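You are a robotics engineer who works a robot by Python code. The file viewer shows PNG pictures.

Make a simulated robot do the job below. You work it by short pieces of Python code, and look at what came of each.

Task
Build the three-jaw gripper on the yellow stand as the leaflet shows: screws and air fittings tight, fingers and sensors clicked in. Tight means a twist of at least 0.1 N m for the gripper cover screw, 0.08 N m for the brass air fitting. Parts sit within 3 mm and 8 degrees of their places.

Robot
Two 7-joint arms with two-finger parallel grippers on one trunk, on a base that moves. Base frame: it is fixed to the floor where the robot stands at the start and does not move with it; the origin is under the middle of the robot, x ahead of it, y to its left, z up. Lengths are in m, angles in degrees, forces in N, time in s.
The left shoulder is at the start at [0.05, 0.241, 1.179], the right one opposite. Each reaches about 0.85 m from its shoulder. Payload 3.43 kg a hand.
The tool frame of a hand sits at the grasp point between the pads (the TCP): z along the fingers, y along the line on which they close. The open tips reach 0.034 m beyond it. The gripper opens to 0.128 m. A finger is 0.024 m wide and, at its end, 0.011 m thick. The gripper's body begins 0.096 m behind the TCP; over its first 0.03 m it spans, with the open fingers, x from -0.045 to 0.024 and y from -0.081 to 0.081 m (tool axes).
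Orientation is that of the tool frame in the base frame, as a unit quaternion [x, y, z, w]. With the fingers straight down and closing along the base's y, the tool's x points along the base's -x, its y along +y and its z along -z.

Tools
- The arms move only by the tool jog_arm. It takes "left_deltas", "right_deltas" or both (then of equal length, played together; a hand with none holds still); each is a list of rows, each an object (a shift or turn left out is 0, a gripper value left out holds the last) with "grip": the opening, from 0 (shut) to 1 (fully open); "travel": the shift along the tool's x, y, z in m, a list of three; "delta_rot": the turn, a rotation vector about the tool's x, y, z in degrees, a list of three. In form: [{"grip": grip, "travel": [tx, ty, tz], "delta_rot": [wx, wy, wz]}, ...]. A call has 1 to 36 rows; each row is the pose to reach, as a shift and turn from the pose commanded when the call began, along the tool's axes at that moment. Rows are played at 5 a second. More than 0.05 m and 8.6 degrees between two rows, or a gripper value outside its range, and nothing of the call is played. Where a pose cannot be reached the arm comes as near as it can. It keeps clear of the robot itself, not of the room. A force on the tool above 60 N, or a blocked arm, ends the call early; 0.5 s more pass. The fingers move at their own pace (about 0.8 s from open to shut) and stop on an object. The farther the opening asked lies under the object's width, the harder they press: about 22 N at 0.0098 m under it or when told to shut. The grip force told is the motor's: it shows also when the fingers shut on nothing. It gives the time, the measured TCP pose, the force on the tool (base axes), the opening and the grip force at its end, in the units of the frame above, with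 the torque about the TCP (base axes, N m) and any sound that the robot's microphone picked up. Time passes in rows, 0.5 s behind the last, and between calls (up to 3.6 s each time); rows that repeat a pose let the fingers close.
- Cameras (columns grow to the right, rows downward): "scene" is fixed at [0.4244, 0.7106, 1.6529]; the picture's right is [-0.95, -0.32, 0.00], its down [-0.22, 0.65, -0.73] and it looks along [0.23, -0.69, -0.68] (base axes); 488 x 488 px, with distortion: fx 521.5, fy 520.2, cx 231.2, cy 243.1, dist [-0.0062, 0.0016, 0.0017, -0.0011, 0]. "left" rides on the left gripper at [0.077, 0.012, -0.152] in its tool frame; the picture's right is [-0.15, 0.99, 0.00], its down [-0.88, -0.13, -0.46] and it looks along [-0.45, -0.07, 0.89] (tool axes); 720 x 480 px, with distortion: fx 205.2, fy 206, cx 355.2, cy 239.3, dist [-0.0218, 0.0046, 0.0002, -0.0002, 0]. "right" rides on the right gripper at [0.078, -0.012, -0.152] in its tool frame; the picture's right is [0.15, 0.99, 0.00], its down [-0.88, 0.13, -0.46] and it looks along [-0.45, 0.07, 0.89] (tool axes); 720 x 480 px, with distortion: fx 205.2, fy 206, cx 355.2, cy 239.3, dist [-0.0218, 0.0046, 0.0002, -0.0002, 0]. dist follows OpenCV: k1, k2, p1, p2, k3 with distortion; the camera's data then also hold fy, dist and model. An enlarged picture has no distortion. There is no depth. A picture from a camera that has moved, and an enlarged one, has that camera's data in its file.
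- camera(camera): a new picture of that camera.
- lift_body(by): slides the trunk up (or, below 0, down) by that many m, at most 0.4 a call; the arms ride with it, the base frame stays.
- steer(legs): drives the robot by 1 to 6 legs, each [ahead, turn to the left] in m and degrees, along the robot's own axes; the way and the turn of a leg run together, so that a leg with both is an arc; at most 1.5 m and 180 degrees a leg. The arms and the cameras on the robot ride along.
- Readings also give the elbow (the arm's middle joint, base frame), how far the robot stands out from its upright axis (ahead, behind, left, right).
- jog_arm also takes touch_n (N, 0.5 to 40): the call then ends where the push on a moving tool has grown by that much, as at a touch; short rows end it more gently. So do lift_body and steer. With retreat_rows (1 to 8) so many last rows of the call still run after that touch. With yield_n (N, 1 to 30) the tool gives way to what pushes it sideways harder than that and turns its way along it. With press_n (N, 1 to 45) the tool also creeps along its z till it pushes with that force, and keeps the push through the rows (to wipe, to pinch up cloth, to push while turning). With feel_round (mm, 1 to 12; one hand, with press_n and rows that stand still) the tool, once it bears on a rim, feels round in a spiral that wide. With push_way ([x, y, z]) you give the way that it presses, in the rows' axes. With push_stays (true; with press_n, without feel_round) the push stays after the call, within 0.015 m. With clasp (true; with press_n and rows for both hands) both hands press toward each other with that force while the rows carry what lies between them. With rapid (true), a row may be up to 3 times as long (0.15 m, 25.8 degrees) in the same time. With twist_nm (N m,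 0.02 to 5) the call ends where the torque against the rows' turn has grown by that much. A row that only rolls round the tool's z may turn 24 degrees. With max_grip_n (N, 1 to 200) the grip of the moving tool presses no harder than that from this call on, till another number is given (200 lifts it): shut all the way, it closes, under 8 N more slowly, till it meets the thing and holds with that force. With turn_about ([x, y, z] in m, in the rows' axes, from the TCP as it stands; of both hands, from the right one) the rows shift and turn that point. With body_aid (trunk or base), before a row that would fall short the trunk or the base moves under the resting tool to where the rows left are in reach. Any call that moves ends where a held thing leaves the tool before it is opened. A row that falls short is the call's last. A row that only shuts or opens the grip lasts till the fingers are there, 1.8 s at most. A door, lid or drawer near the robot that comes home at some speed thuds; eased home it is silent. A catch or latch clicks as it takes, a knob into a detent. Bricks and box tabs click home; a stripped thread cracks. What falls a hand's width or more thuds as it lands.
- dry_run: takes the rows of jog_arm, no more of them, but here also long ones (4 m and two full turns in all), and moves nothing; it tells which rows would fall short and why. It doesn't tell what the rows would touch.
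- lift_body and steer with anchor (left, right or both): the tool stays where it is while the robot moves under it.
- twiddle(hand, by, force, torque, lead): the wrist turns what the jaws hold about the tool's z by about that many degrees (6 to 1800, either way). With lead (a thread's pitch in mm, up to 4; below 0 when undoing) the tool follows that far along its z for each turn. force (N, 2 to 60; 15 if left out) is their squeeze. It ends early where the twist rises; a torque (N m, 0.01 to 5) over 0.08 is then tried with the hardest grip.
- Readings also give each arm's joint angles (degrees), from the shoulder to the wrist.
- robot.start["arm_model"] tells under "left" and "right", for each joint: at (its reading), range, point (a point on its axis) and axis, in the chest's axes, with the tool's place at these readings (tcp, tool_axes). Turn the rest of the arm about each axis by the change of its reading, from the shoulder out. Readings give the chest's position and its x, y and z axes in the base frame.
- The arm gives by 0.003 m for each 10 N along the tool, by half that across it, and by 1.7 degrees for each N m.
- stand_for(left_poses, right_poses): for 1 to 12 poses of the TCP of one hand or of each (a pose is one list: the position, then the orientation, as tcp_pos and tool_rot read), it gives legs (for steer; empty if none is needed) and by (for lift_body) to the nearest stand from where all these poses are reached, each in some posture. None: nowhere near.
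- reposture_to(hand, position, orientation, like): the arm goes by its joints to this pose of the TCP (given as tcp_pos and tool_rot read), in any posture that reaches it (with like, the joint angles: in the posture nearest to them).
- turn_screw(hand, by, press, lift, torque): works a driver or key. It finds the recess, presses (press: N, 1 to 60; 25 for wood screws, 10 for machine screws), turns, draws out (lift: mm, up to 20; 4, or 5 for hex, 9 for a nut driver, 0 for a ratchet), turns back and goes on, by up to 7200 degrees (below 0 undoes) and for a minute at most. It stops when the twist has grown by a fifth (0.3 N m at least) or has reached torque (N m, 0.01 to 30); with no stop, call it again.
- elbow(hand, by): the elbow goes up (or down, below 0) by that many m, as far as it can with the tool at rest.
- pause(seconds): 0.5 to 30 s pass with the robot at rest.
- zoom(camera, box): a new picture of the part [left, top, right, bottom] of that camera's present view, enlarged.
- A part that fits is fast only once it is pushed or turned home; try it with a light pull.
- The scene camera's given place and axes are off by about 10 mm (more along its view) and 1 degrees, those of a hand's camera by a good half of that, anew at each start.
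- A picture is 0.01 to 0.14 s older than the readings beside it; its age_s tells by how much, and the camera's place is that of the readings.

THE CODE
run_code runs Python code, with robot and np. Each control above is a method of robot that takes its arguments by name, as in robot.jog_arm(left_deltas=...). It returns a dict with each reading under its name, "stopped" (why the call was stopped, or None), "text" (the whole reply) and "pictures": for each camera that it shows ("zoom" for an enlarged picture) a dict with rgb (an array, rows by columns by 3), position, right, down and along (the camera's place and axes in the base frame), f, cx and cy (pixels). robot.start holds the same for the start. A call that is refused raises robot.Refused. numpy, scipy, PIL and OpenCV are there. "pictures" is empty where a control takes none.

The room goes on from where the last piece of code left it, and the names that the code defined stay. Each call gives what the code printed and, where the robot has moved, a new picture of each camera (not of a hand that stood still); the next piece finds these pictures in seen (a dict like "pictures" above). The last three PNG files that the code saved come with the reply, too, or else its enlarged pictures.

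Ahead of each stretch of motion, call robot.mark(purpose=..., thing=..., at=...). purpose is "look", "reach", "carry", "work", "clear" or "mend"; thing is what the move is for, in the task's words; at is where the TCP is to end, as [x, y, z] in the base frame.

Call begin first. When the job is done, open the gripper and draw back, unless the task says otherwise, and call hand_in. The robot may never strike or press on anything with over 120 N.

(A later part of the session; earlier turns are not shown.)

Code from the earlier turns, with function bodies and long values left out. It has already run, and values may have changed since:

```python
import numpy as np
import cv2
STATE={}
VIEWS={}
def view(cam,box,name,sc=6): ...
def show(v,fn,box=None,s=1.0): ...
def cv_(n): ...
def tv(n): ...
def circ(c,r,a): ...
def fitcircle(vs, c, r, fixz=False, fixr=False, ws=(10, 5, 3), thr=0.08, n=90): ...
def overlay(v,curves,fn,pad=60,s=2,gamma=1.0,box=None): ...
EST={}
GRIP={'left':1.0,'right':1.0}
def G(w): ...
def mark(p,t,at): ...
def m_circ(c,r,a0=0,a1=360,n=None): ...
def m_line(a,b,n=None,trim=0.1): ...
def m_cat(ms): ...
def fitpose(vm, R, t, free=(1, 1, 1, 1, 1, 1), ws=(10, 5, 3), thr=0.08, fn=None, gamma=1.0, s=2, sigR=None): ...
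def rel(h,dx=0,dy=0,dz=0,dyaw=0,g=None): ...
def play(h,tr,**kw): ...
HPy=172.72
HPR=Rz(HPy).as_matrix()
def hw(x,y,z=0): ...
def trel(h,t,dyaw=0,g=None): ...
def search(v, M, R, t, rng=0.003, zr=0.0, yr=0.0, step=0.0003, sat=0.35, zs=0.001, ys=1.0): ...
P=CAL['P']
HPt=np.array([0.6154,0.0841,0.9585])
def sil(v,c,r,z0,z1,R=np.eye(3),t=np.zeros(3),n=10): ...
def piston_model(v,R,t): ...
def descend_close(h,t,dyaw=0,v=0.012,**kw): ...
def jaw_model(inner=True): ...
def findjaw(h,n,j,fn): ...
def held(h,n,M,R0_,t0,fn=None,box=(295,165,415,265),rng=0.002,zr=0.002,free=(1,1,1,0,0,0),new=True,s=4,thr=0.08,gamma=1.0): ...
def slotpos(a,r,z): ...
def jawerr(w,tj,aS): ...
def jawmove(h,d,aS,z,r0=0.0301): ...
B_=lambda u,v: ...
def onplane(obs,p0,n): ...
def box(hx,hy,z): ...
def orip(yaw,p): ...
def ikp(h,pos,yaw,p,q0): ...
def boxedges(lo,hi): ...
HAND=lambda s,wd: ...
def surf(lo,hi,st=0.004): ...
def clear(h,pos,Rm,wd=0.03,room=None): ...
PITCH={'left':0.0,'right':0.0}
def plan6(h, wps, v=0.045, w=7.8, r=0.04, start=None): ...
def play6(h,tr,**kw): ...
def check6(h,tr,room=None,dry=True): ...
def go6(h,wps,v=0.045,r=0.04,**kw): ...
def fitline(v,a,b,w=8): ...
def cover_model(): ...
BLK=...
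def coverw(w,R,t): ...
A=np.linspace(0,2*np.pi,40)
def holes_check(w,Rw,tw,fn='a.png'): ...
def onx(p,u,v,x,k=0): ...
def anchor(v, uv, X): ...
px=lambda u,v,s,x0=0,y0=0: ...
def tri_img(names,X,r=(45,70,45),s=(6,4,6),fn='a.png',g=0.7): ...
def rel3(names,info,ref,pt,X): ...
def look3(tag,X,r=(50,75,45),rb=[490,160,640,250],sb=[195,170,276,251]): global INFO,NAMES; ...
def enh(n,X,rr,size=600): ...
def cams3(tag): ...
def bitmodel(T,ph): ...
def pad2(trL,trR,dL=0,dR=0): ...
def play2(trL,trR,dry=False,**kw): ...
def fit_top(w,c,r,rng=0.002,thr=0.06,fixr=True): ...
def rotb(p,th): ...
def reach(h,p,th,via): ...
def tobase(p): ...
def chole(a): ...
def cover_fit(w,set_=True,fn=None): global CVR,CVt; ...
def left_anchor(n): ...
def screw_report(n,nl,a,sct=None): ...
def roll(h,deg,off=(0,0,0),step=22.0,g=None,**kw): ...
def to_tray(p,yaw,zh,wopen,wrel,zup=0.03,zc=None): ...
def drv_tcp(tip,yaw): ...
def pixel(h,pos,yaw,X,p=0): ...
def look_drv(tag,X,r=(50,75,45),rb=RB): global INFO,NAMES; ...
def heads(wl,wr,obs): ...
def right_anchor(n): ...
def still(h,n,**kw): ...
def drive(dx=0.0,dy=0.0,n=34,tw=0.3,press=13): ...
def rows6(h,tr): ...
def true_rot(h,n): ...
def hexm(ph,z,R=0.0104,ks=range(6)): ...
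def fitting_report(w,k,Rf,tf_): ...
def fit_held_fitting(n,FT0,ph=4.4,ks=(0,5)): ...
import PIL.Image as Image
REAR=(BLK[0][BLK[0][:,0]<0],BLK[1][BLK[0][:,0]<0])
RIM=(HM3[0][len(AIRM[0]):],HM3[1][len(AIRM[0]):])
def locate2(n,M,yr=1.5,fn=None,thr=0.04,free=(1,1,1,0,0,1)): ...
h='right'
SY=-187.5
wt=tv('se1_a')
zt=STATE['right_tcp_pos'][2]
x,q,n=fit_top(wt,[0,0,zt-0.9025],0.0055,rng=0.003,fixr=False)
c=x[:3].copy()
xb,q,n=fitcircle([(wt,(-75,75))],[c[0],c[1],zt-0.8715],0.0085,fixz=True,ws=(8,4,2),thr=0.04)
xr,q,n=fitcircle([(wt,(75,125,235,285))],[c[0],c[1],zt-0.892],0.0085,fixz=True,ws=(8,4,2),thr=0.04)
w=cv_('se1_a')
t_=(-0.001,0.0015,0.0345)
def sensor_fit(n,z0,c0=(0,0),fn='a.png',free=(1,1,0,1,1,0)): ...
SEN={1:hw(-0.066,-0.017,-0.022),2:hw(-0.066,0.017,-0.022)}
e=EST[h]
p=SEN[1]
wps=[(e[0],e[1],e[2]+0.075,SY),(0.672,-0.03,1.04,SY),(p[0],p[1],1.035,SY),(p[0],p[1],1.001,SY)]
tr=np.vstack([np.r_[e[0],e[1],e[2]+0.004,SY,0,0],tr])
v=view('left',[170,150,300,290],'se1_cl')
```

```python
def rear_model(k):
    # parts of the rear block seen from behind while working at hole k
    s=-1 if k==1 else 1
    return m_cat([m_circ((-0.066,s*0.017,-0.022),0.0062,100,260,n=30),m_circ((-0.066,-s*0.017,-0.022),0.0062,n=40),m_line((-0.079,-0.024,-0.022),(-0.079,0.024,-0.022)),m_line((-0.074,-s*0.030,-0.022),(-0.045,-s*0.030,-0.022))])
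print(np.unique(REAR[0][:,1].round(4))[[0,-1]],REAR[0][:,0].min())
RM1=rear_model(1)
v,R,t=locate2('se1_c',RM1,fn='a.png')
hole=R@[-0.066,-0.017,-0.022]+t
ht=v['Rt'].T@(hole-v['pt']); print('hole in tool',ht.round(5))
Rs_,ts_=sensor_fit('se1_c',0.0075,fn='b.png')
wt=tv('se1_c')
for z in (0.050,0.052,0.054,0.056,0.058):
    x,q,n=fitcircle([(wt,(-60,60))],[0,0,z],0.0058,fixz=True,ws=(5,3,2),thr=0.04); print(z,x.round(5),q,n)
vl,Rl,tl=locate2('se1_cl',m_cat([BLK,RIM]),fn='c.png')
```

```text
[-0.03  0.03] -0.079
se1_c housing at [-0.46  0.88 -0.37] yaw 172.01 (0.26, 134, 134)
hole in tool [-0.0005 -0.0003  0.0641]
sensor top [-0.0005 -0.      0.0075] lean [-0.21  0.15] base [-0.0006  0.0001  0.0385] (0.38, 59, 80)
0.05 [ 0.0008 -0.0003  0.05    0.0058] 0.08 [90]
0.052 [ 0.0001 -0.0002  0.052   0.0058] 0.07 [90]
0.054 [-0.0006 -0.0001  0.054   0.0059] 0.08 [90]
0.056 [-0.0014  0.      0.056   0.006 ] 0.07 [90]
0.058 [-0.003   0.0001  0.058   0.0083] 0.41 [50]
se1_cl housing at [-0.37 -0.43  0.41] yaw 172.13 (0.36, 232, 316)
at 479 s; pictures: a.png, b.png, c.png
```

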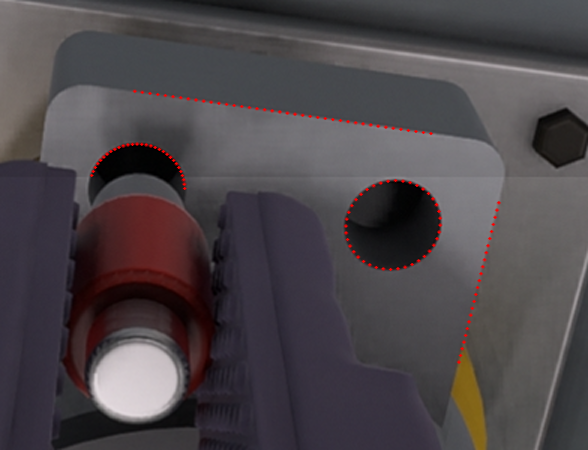

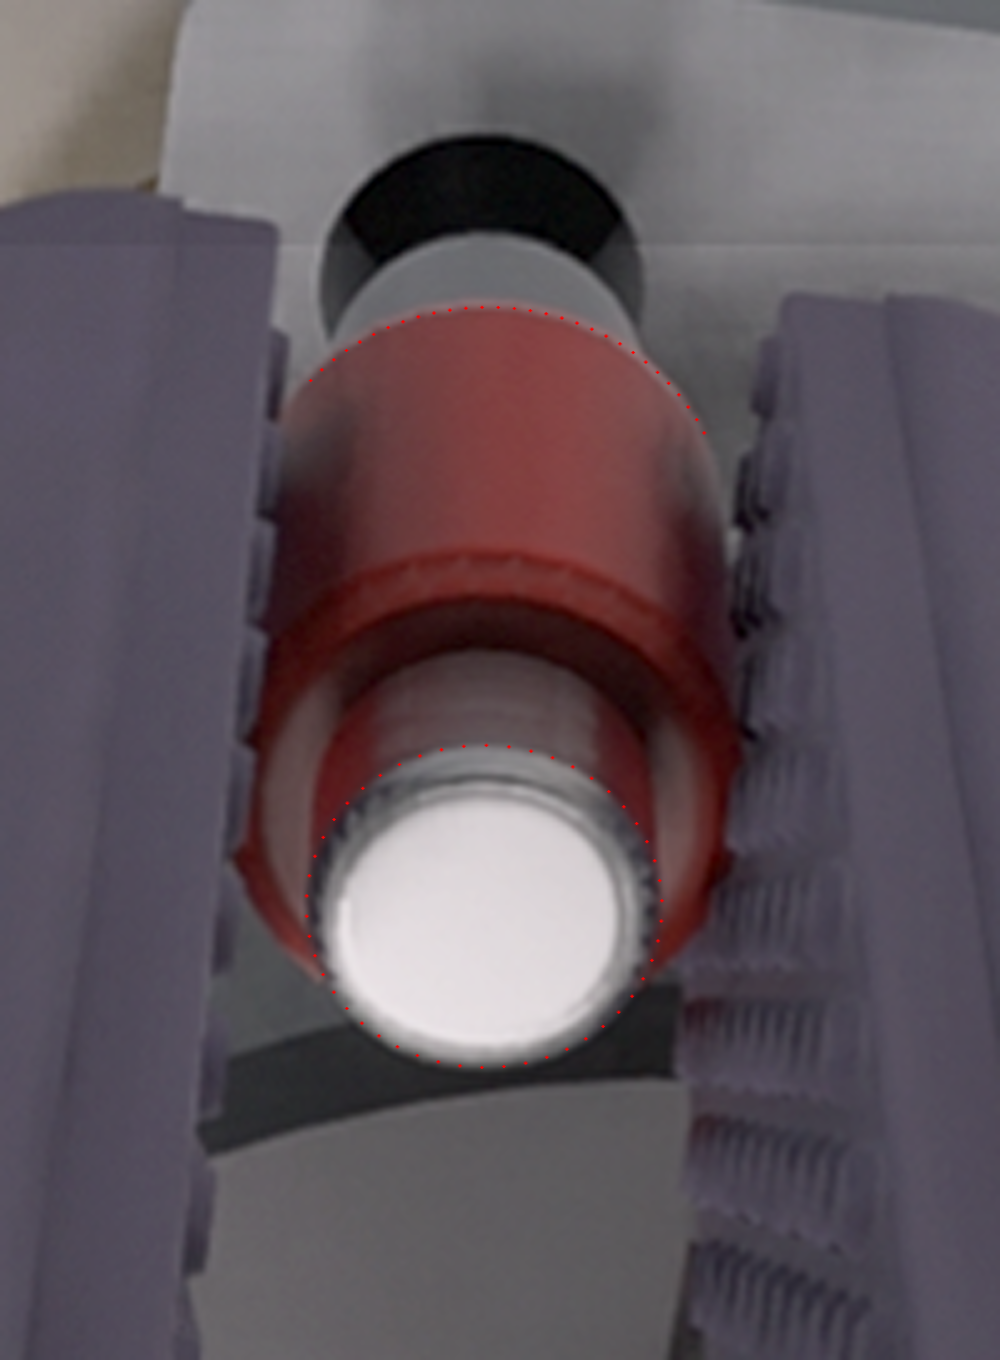

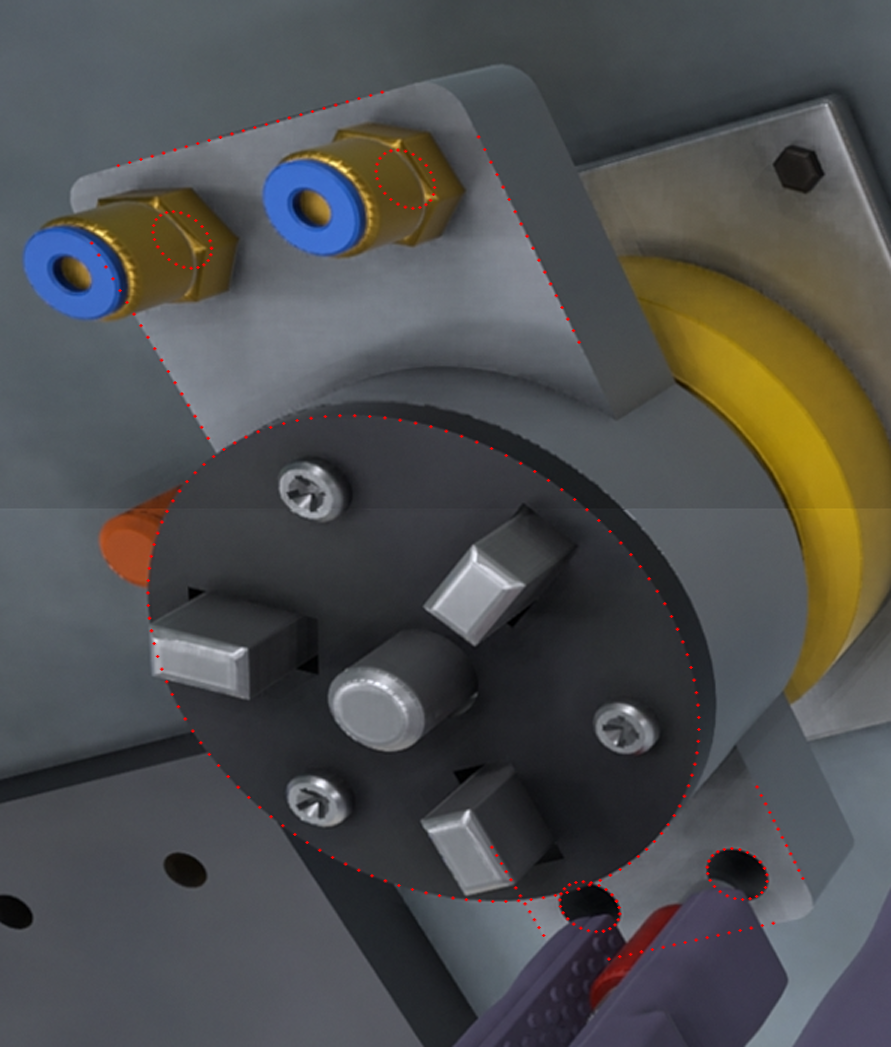

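```python
def lower(h,t,steps,**kw):
    # sideways part t[:2] (tool axes) is taken in the first step; steps are depths
    tr=np.array([np.r_[trel(h,(t[0],t[1],d))[:4],GRIP[h]] for d in steps]); return play(h,tr,**kw)
mark('carry','red sensor',trel(h,(0,0,0.0256)))
r=lower(h,(0.0001,-0.0002),[0.003,0.006,0.008,0.0095,0.011,0.014,0.017,0.020,0.022,0.024,0.0255,0.027],touch_n=4)
v=view('right',[280,165,430,290],'se1_d')
v,R,t=locate2('se1_d',m_cat([m_circ((-0.066,0.017,-0.022),0.0062,n=40),m_line((-0.079,-0.024,-0.022),(-0.079,0.024,-0.022)),m_line((-0.074,0.030,-0.022),(-0.045,0.030,-0.022))]),fn='a.png')
ht=v['Rt'].T@(R@[-0.066,-0.017,-0.022]+t-v['pt']); print('hole in tool',ht.round(5))
Rs_,ts_=sensor_fit('se1_d',0.0075,fn='b.png')
```

```text
t 481.3 | stopped: stopped in row 7 (right hand): the force on the tool changed by as much as was asked; the commanded pose now lies on the row's line, as far along as the tool got
  right tcp [0.6829, 0.0916, 0.9904] yaw 172.66 tilt [-0.12 -0.11] est [   0.6831    0.0928    0.9904 -187.5   ] F [-0.5, 0.9, -0.3] T [0.01, -0.02, 0.02] w 0.0158 gf 22.3 q [101.5, -9.9, -93.9, 70.7, -77.2, 88.3, 85.9]
  >> right joints allow a turn about the tool's z of: [90.0, -250.0]
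  >> stopped in row 7 (right hand): the force on the tool changed by as much as was asked; the commanded pose now lies on the row's line, as far along as the tool got
se1_d housing at [-0.1   0.93  2.9 ] yaw 172.07 (0.17, 104, 104)
hole in tool [ 0.0004 -0.0008  0.051 ]
sensor top [-0.0004  0.0001  0.0075] lean [-0.26 -0.04] base [-0.0006  0.0001  0.0385] (0.57, 54, 80)
at 481 s; pictures: scene, right, a.png, b.png
```

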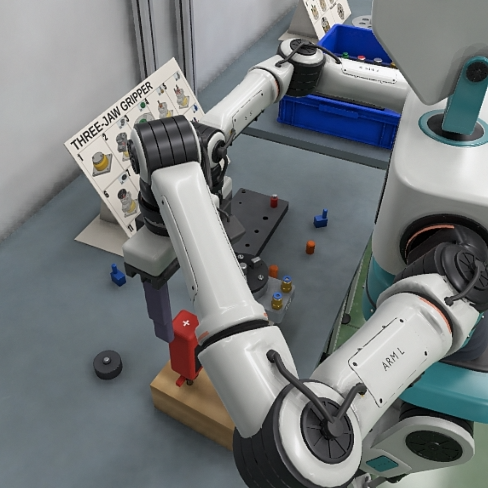

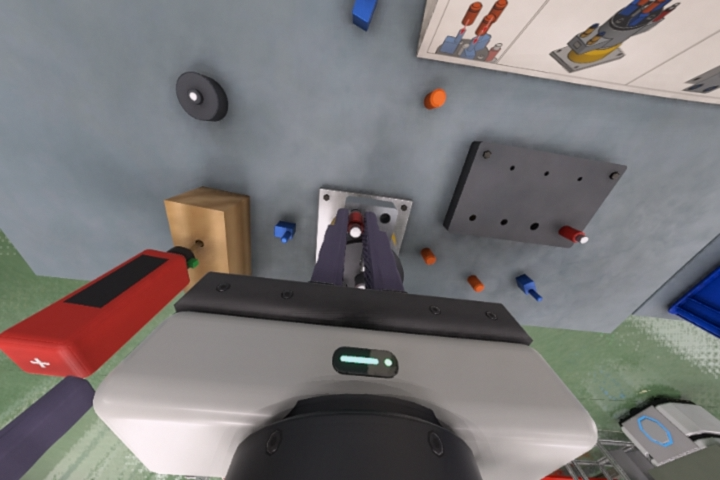

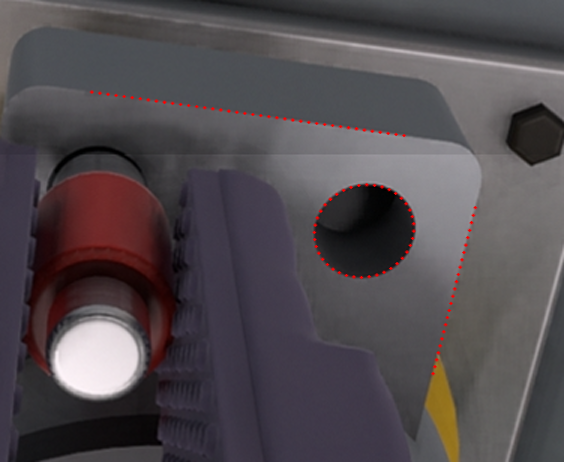

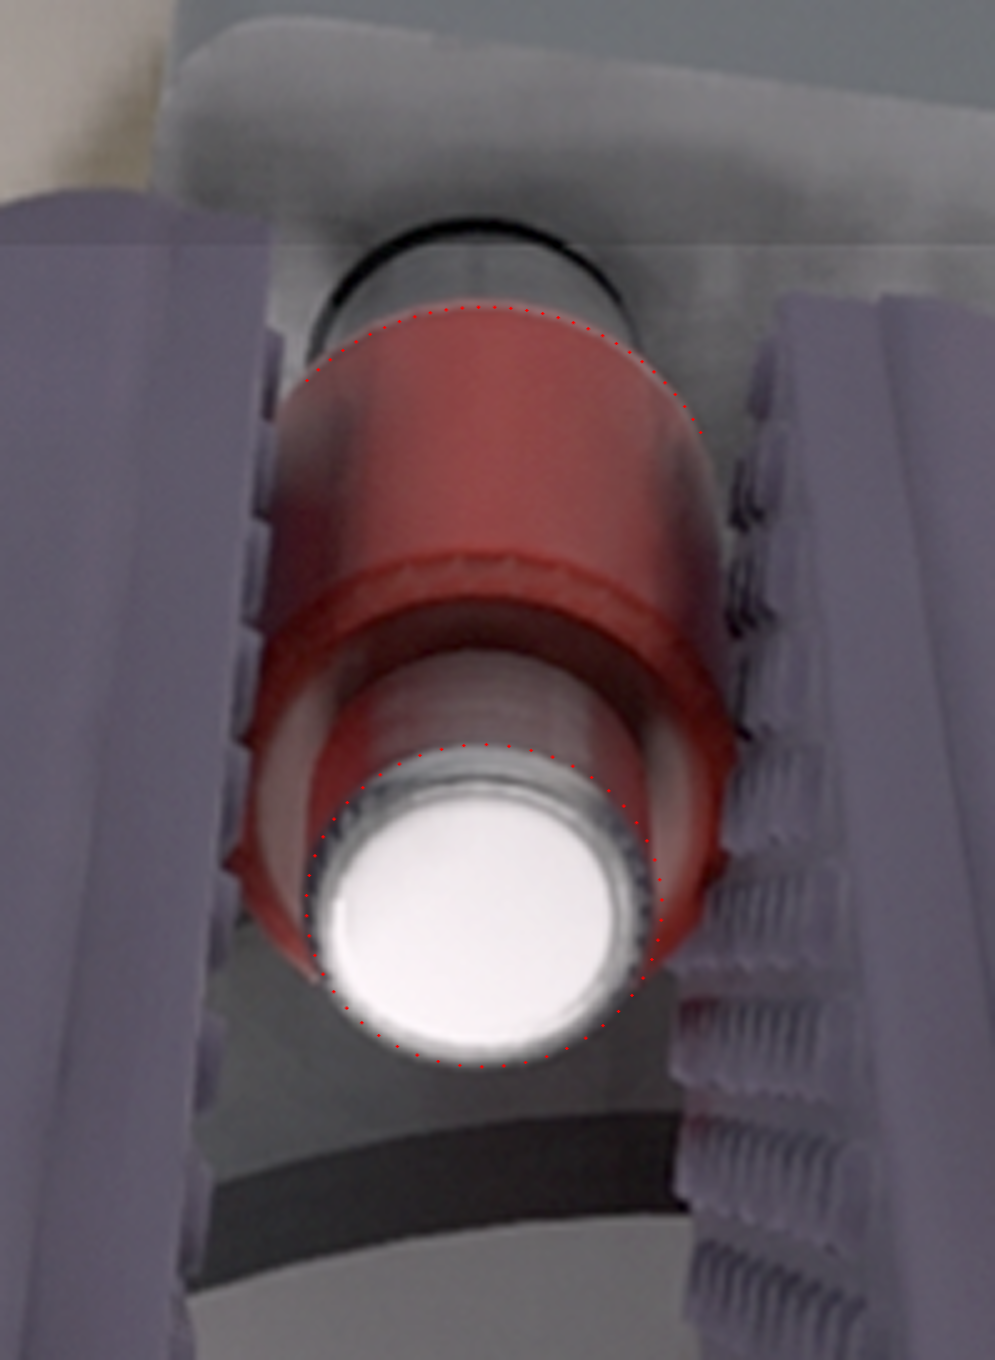

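```python
mark('work','red sensor',trel(h,(0,0,0.0153)))
r=lower(h,(0.0003,-0.0002),[0.001,0.0025,0.004,0.006,0.008,0.010,0.012,0.0135,0.015,0.0165,0.018,0.0195,0.021],touch_n=15)
v=view('right',[280,165,430,290],'se1_e'); show(v,'a.png',s=2)
Rs_,ts_=sensor_fit('se1_e',0.0075,fn='b.png')
```

```text
t 484.6 | stopped: stopped in row 13 (right hand): the force on the tool changed by as much as was asked; the commanded pose now lies on the row's line, as far along as the tool got
  right tcp [0.6817, 0.0912, 0.9761] yaw 172.66 tilt [-0.12 -0.11] est [   0.6835    0.0929    0.9761 -187.5   ] F [-0.7, -0.2, 1.8] T [0.02, -0.03, -0.01] w 0.0158 gf 22.4 q [100.3, -10.0, -95.0, 71.0, -78.1, 87.1, 86.1]
  >> right joints allow a turn about the tool's z of: [90.0, -250.0]
  >> heard: snap
  >> stopped in row 13 (right hand): the force on the tool changed by as much as was asked; the commanded pose now lies on the row's line, as far along as the tool got
sensor top [-0.0004 -0.      0.0075] lean [ 0.19 -0.09] base [-0.0003 -0.0001  0.0385] (0.29, 57, 80)
at 485 s; pictures: scene, right, a.png, b.png
```

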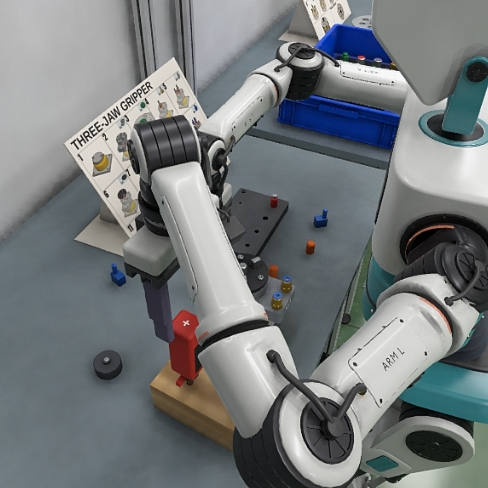

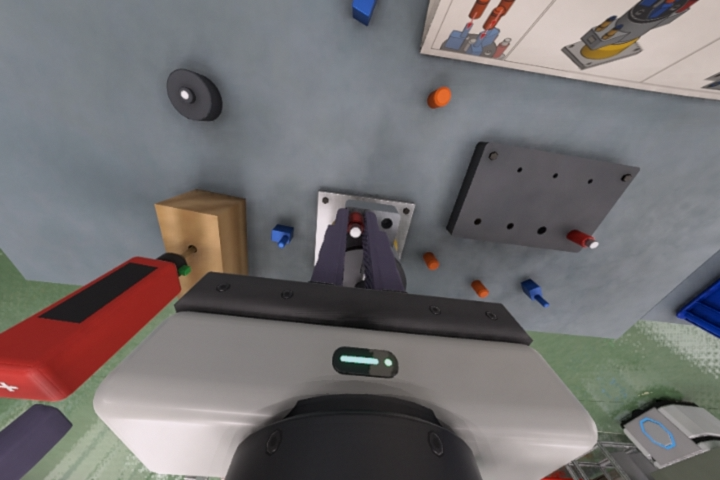

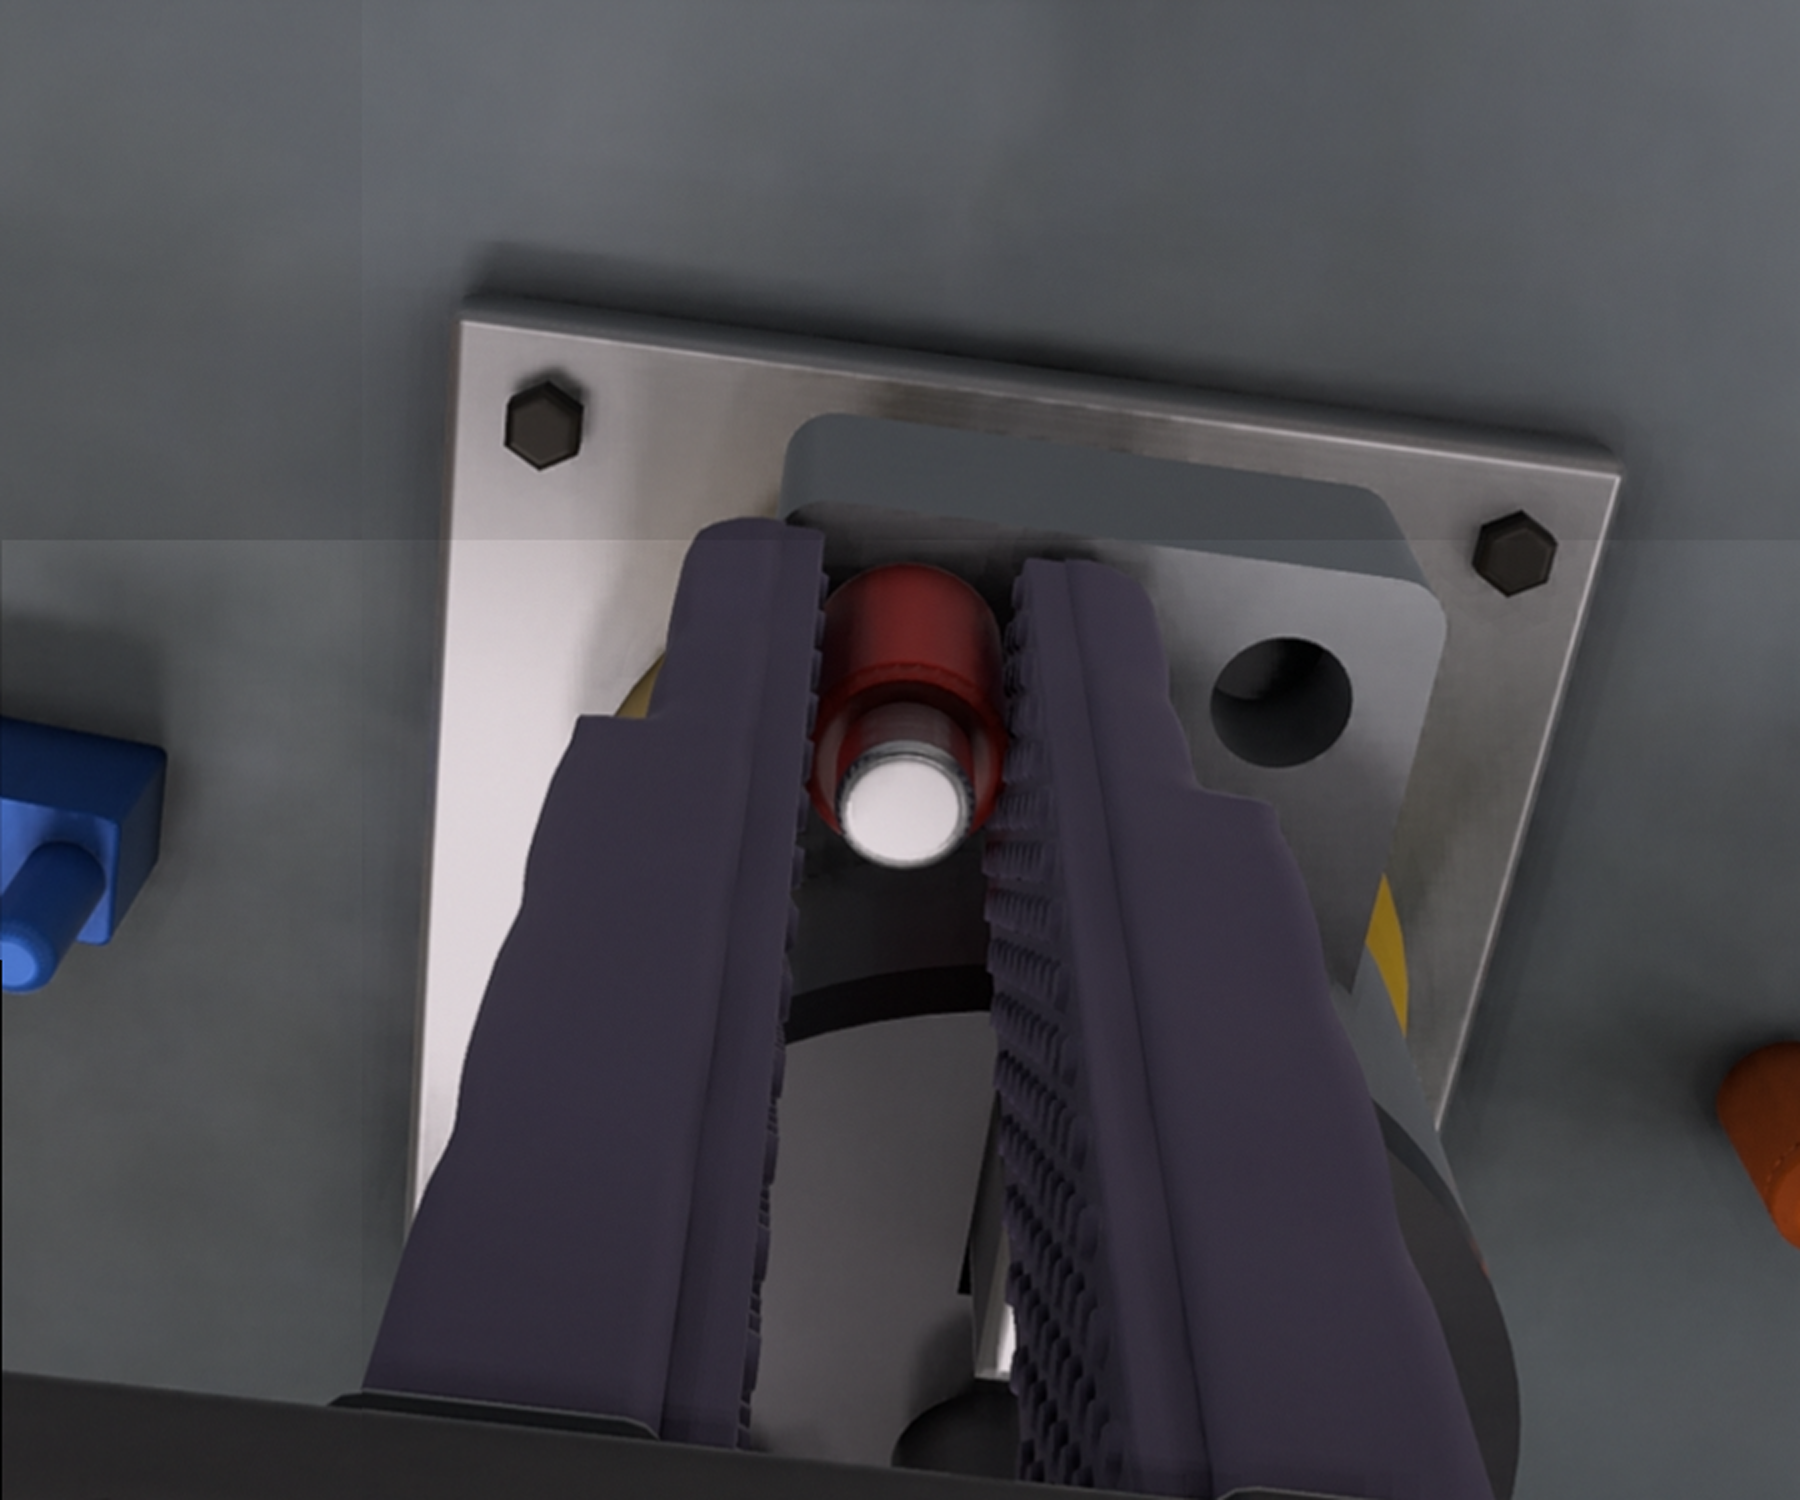

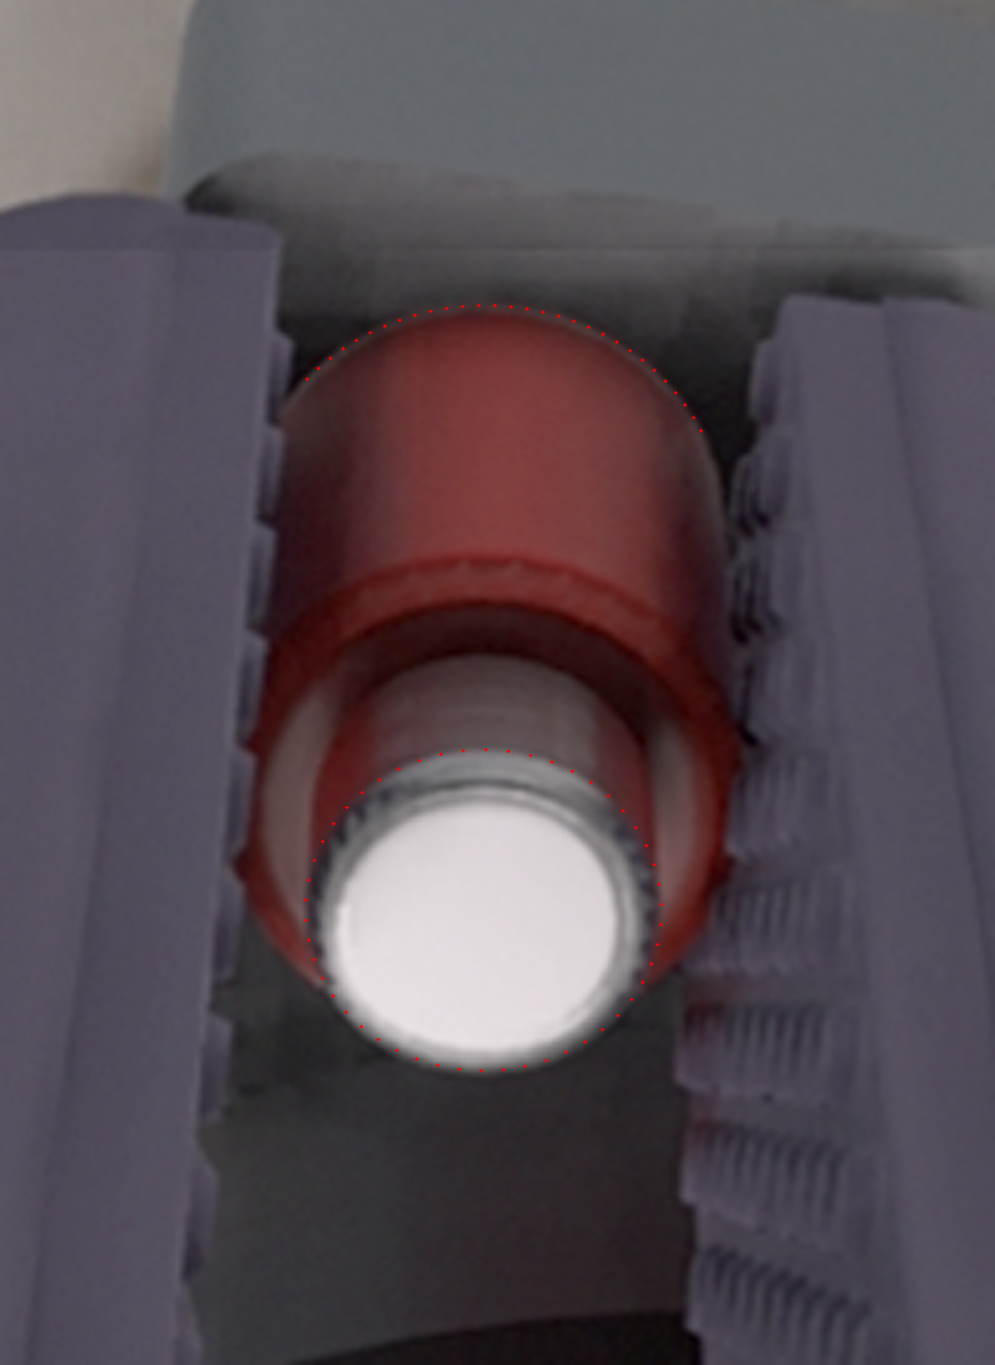

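```python
mark('work','red sensor',trel(h,(0,0,-0.001)))
r=lower(h,(0,0),[-0.0006,-0.0012,-0.0018,-0.0024,-0.003],touch_n=4)
v=view('right',[280,165,430,290],'se1_f')
a_=VIEWS['se1_e']['rgb'][200:450,380:760]; b_=VIEWS['se1_f']['rgb'][200:450,380:760]
Image.fromarray(cv2.resize(np.vstack([a_,b_]),None,fx=3,fy=3,interpolation=cv2.INTER_CUBIC)).save('a.png')
MB=m_cat([m_circ((-0.066,0.017,-0.022),0.0062,n=40),m_line((-0.079,0.005,-0.022),(-0.079,0.024,-0.022)),m_line((-0.074,0.030,-0.022),(-0.045,0.030,-0.022))])
for n in ('se1_e','se1_f'):
    v=cv_(n); print(n,fit_top(tv(n),[0,0.034,0.0385],0.0062,rng=0.002))
```

```text
t 486.1 | stopped: stopped in row 5 (right hand): the force on the tool changed by as much as was asked; the commanded pose now lies on the row's line, as far along as the tool got
  right tcp [0.6817, 0.0913, 0.9761] yaw 172.66 tilt [-0.12 -0.11] est [   0.6835    0.0929    0.9761 -187.5   ] F [0.5, 0.2, 0.1] T [0.0, -0.03, -0.02] w 0.0158 gf 21.8 q [100.3, -10.0, -95.0, 71.0, -78.1, 87.1, 86.1]
  >> right joints allow a turn about the tool's z of: [90.0, -250.0]
  >> stopped in row 5 (right hand): the force on the tool changed by as much as was asked; the commanded pose now lies on the row's line, as far along as the tool got
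se1_e (array([-0.0004,  0.0338,  0.0385,  0.0062]), 0.5, [90])
se1_f (array([-0.0004,  0.0338,  0.0385,  0.0062]), 0.5, [90])
at 486 s; pictures: scene, a.png
```

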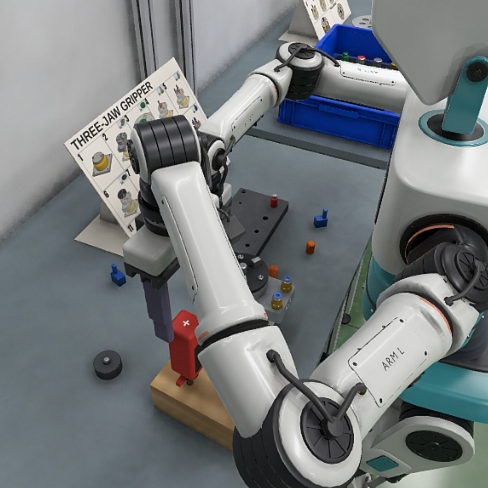

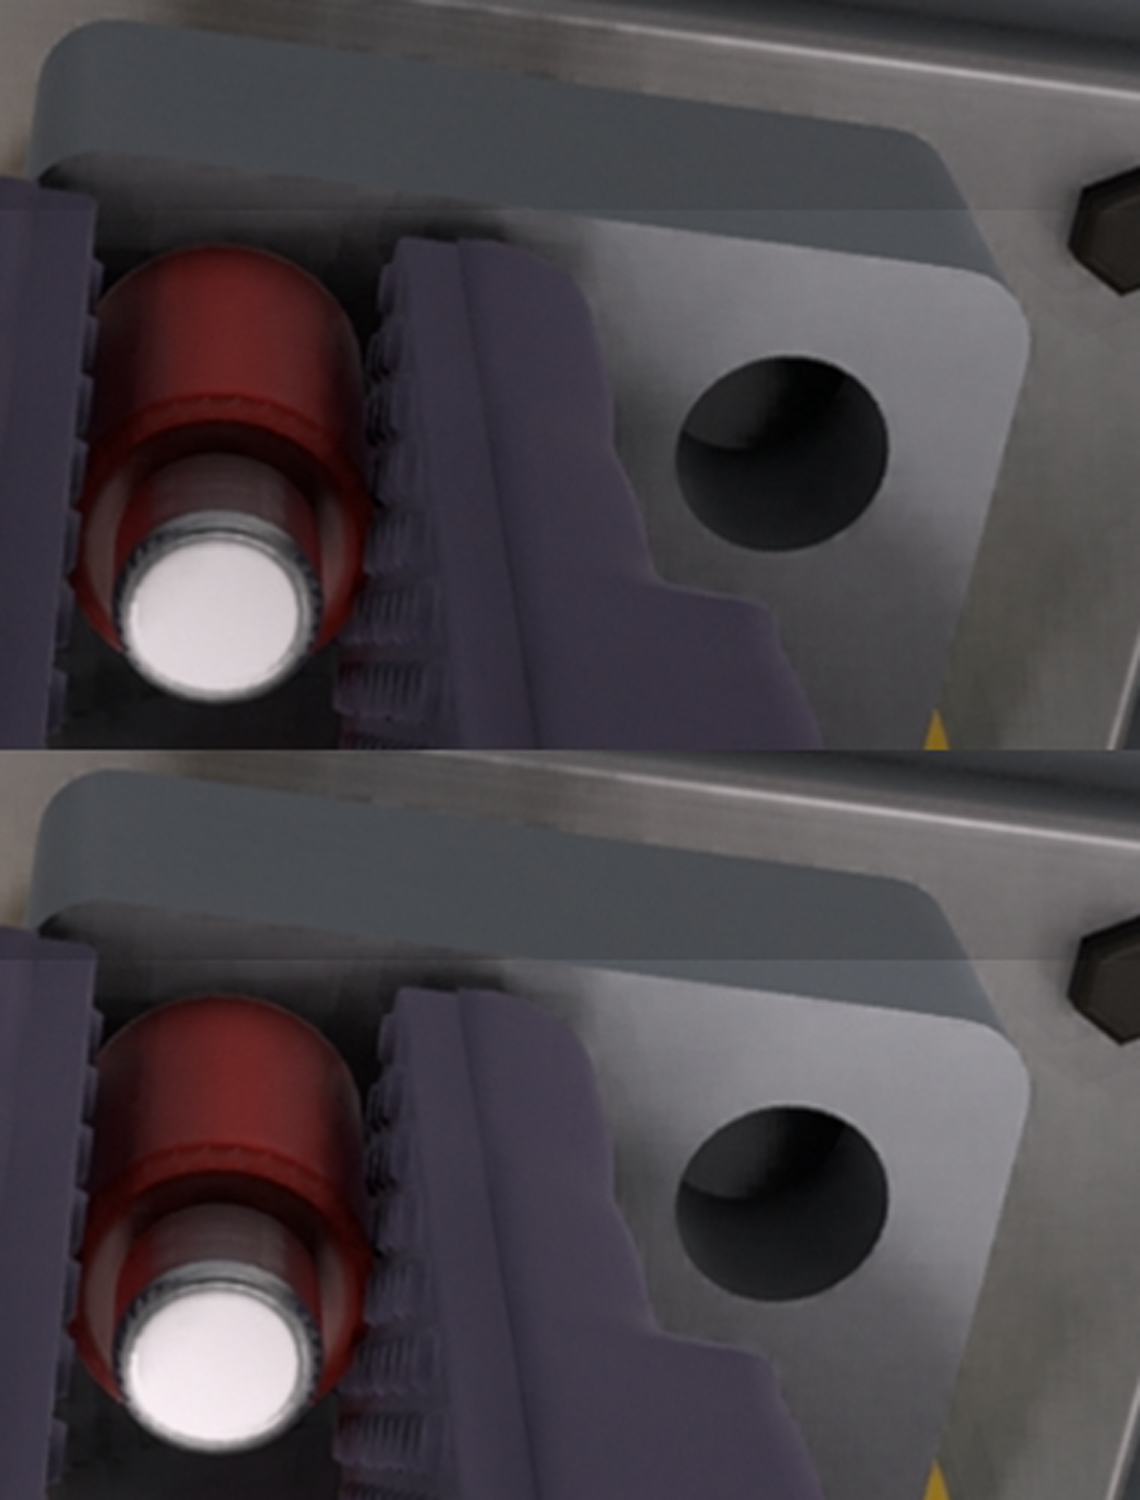

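```python
def away(h,wrel,zup,wps,r,v=0.04,n_open=2):
    # open to wrel, rise straight by zup, then on through wps (x,y,z,yaw,width)
    e=EST[h]; st=np.r_[e,G(wrel),PITCH[h]]
    tr=plan6(h,[(e[0],e[1],e[2]+zup,e[3],G(wrel),PITCH[h])]+[tuple(p[:4])+(G(p[4]),p[5] if len(p)>5 else 0) for p in wps],r=r,v=v,start=st)
    return np.vstack([np.tile(st,(n_open,1)),tr])
EST[h][:3]=(0.6827,0.0920,0.9755)
p=np.array([0.6347,-0.2303])
mark('clear','red sensor',rel(h,dz=0.05))
tr=away(h,0.025,0.058,[(0.668,-0.04,1.03,SY,0.028),(p[0],p[1],0.99,SY,0.031),(p[0],p[1],0.945,SY,0.031)],r=[0.015,0.06,0.025])
print(tr[:,:3].round(3).tolist())
r=play6(h,tr[:2])
mark('reach','red sensor',(p[0],p[1],0.945))
r=play6(h,tr[2:])
v=view('right',[295,170,415,265],'se2_a')
zt=STATE['right_tcp_pos'][2]
Rs_,ts_=sensor_fit('se2_a',zt-0.9025,free=(1,1,0,0,0,0))
```

```text
[[0.683, 0.092, 0.976], [0.683, 0.092, 0.976], [0.683, 0.092, 0.989], [0.683, 0.092, 1.017], [0.679, 0.063, 1.033], [0.675, 0.023, 1.032], [0.67, -0.016, 1.03], [0.665, -0.055, 1.025], [0.659, -0.094, 1.019], [0.652, -0.132, 1.011], [0.645, -0.17, 1.003], [0.638, -0.209, 0.994], [0.635, -0.229, 0.977], [0.635, -0.23, 0.96], [0.635, -0.23, 0.95], [0.635, -0.23, 0.946], [0.635, -0.23, 0.945]]
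t 487.1 | stopped: None
  right tcp [0.6808, 0.0928, 0.9759] yaw 172.66 tilt [-0.12 -0.11] est [   0.6827    0.092     0.9755 -187.5   ] F [-0.5, 0.0, 0.3] T [0.01, -0.01, 0.01] w 0.0249 gf 0.1 q [100.3, -10.0, -95.0, 71.2, -78.1, 87.1, 86.3]
  >> right joints allow a turn about the tool's z of: [90.0, -250.0]
t 490.3 | stopped: None
  right tcp [0.6364, -0.232, 0.9461] yaw 172.55 tilt [0.12 0.11] est [   0.6347   -0.2303    0.945  -187.5   ] F [0.5, 0.0, -0.7] T [-0.02, 0.01, -0.04] w 0.031 gf 0.1 q [98.7, 52.3, -97.6, 122.0, -85.9, 86.5, 75.0]
  >> right joints allow a turn about the tool's z of: [90.0, -240.0]
sensor top [-0.0013 -0.0004  0.0436] lean [0. 0.] base [-0.0013 -0.0004  0.0746] (0.36, 76, 80)
at 490 s; pictures: scene, right, a.png
```

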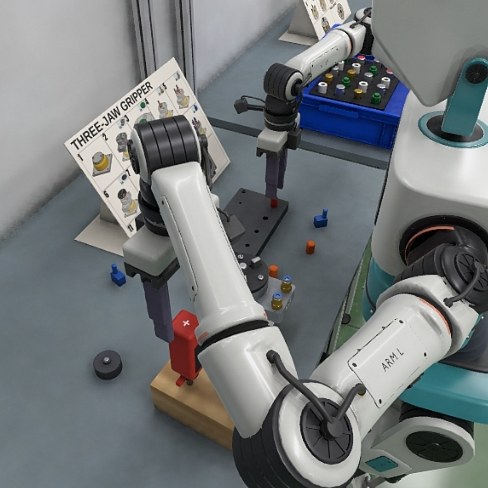

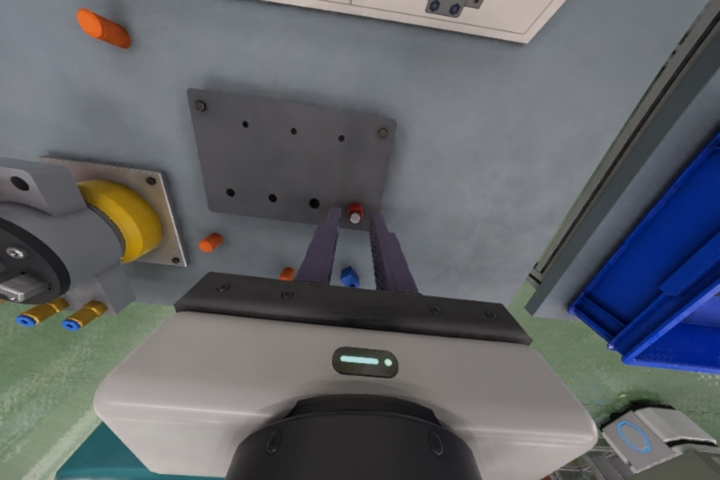

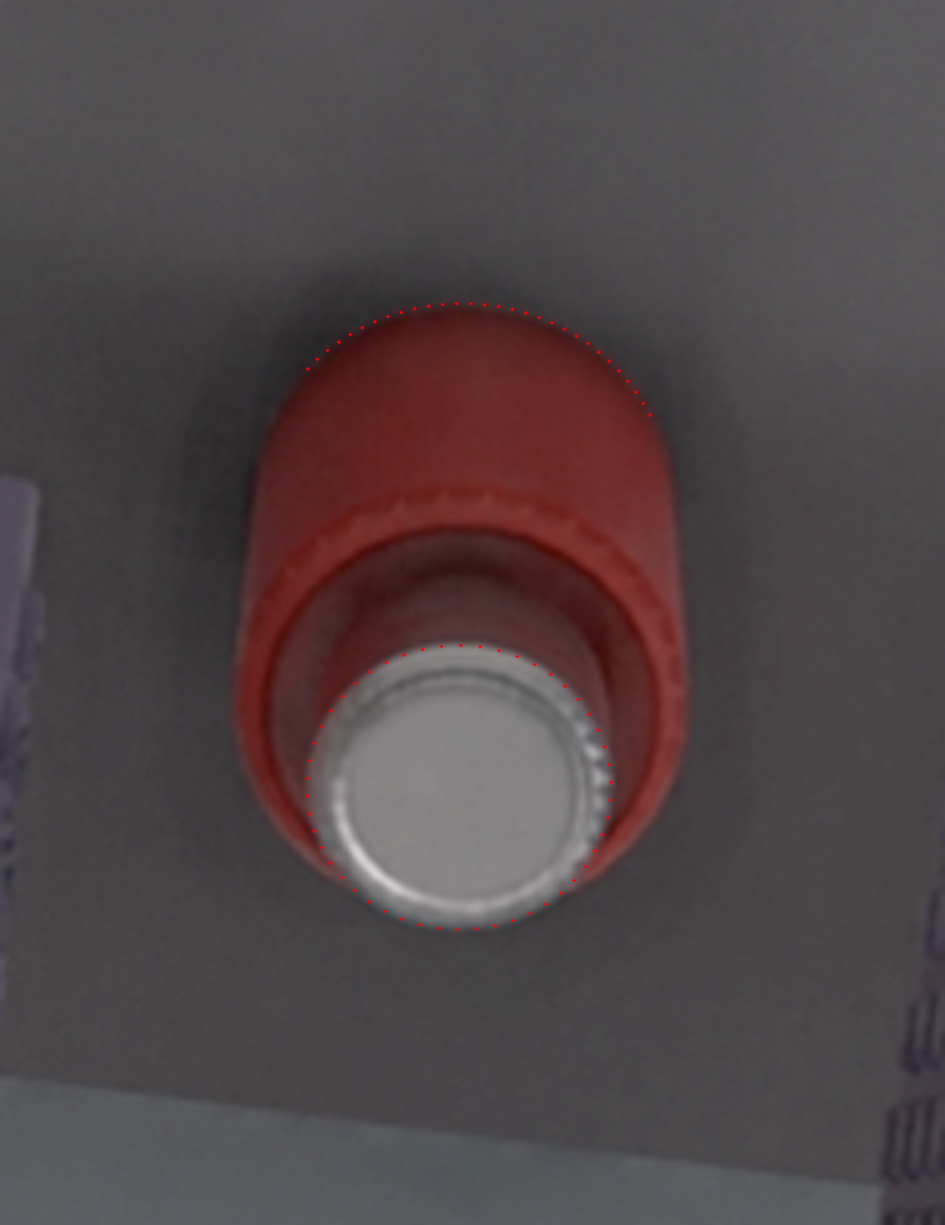

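```python
t_=(-0.0011,-0.0003,0.0345)
mark('reach','red sensor',trel(h,t_))
r=descend_close(h,t_,v=0.012)
v=view('right',[295,170,415,265],'se2_b')
Rs_,ts_=sensor_fit('se2_b',0.008,free=(1,1,1,1,1,0))
def housing_at(R,t): return lambda x,y,z: R@np.array([x,y,z])+t
print(Rl@[-0.066,0.017,-0.022]+tl)
```

```text
t 492.0 | stopped: None
  right tcp [0.6334, -0.2315, 0.9115] yaw 172.43 tilt [0.12 0.11] est [   0.6336   -0.2299    0.9105 -187.5   ] F [-0.2, 0.5, 0.2] T [0.03, -0.03, 0.03] w 0.0155 gf 22.6 q [94.6, 52.1, -99.8, 122.2, -90.9, 83.2, 75.7]
  >> right joints allow a turn about the tool's z of: [90.0, -240.0]
sensor top [ 0.0004 -0.0001  0.0089] lean [-0.11  0.03] base [ 0.0004 -0.0001  0.0399] (0.19, 71, 80)
[0.6781 0.0578 0.9369]
at 492 s; pictures: scene, right, a.png
```

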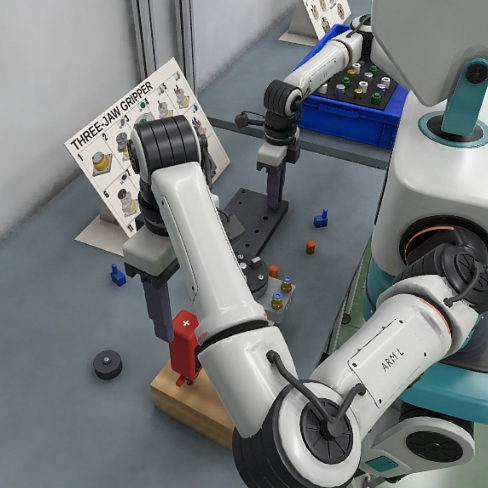

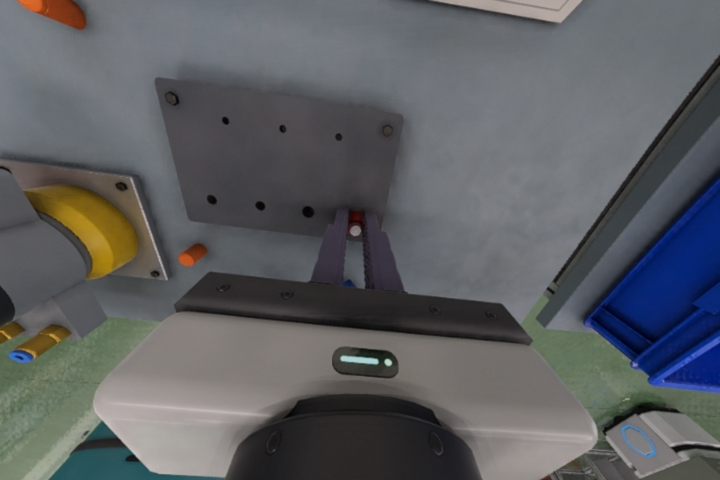

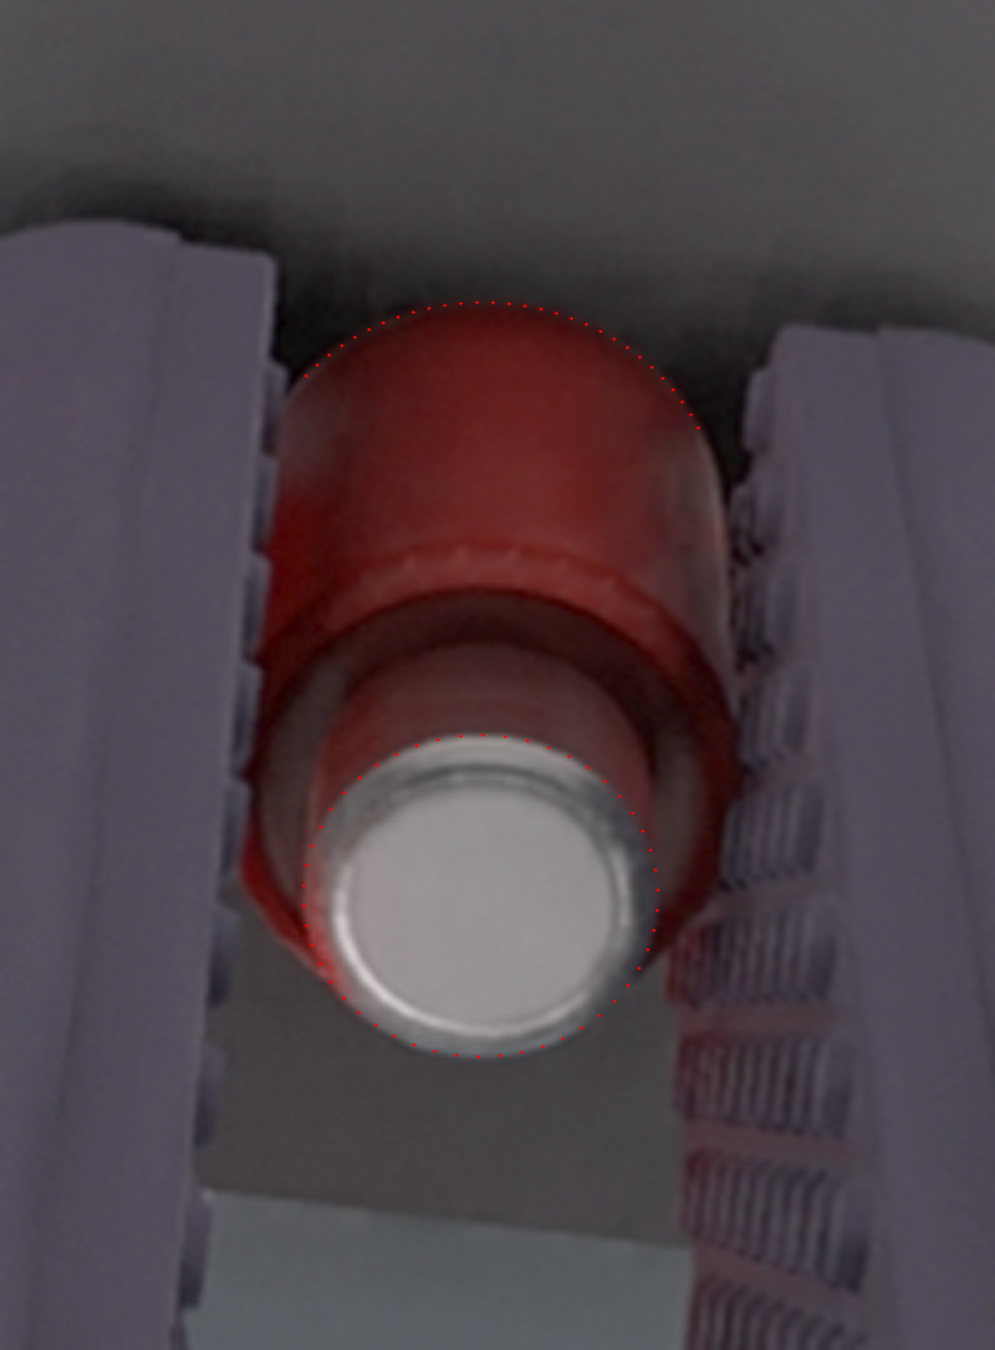

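```python
EST[h][:3]=(0.6343,-0.2303,0.9114)
e=EST[h]; p=np.array([0.6776,0.0589])
wps=[(e[0],e[1],e[2]+0.075,SY),(0.668,-0.07,1.03,SY),(p[0],p[1],1.032,SY),(p[0],p[1],1.001,SY)]
tr=plan6(h,[w_+(0.0,0.0) for w_ in wps],r=[0.035,0.06,0.02],v=0.04)
tr=np.vstack([np.r_[e[0],e[1],e[2]+0.004,SY,0,0],tr])
mark('carry','red sensor',(p[0],p[1],1.001))
r=play6(h,tr)
v=view('right',[280,165,430,290],'se2_c'); show(v,'a.png',s=2)
```

```text
t 495.5 | stopped: None
  right tcp [0.6772, 0.0592, 1.0011] yaw 172.43 tilt [0.12 0.11] est [   0.6776    0.0589    1.001  -187.5   ] F [-0.1, -0.2, 0.2] T [-0.02, -0.01, 0.0] w 0.0155 gf 21.9 q [102.8, -3.2, -92.7, 79.3, -77.0, 89.0, 88.0]
  >> right joints allow a turn about the tool's z of: [100.0, -260.0]
at 496 s; pictures: scene, right, a.png
```

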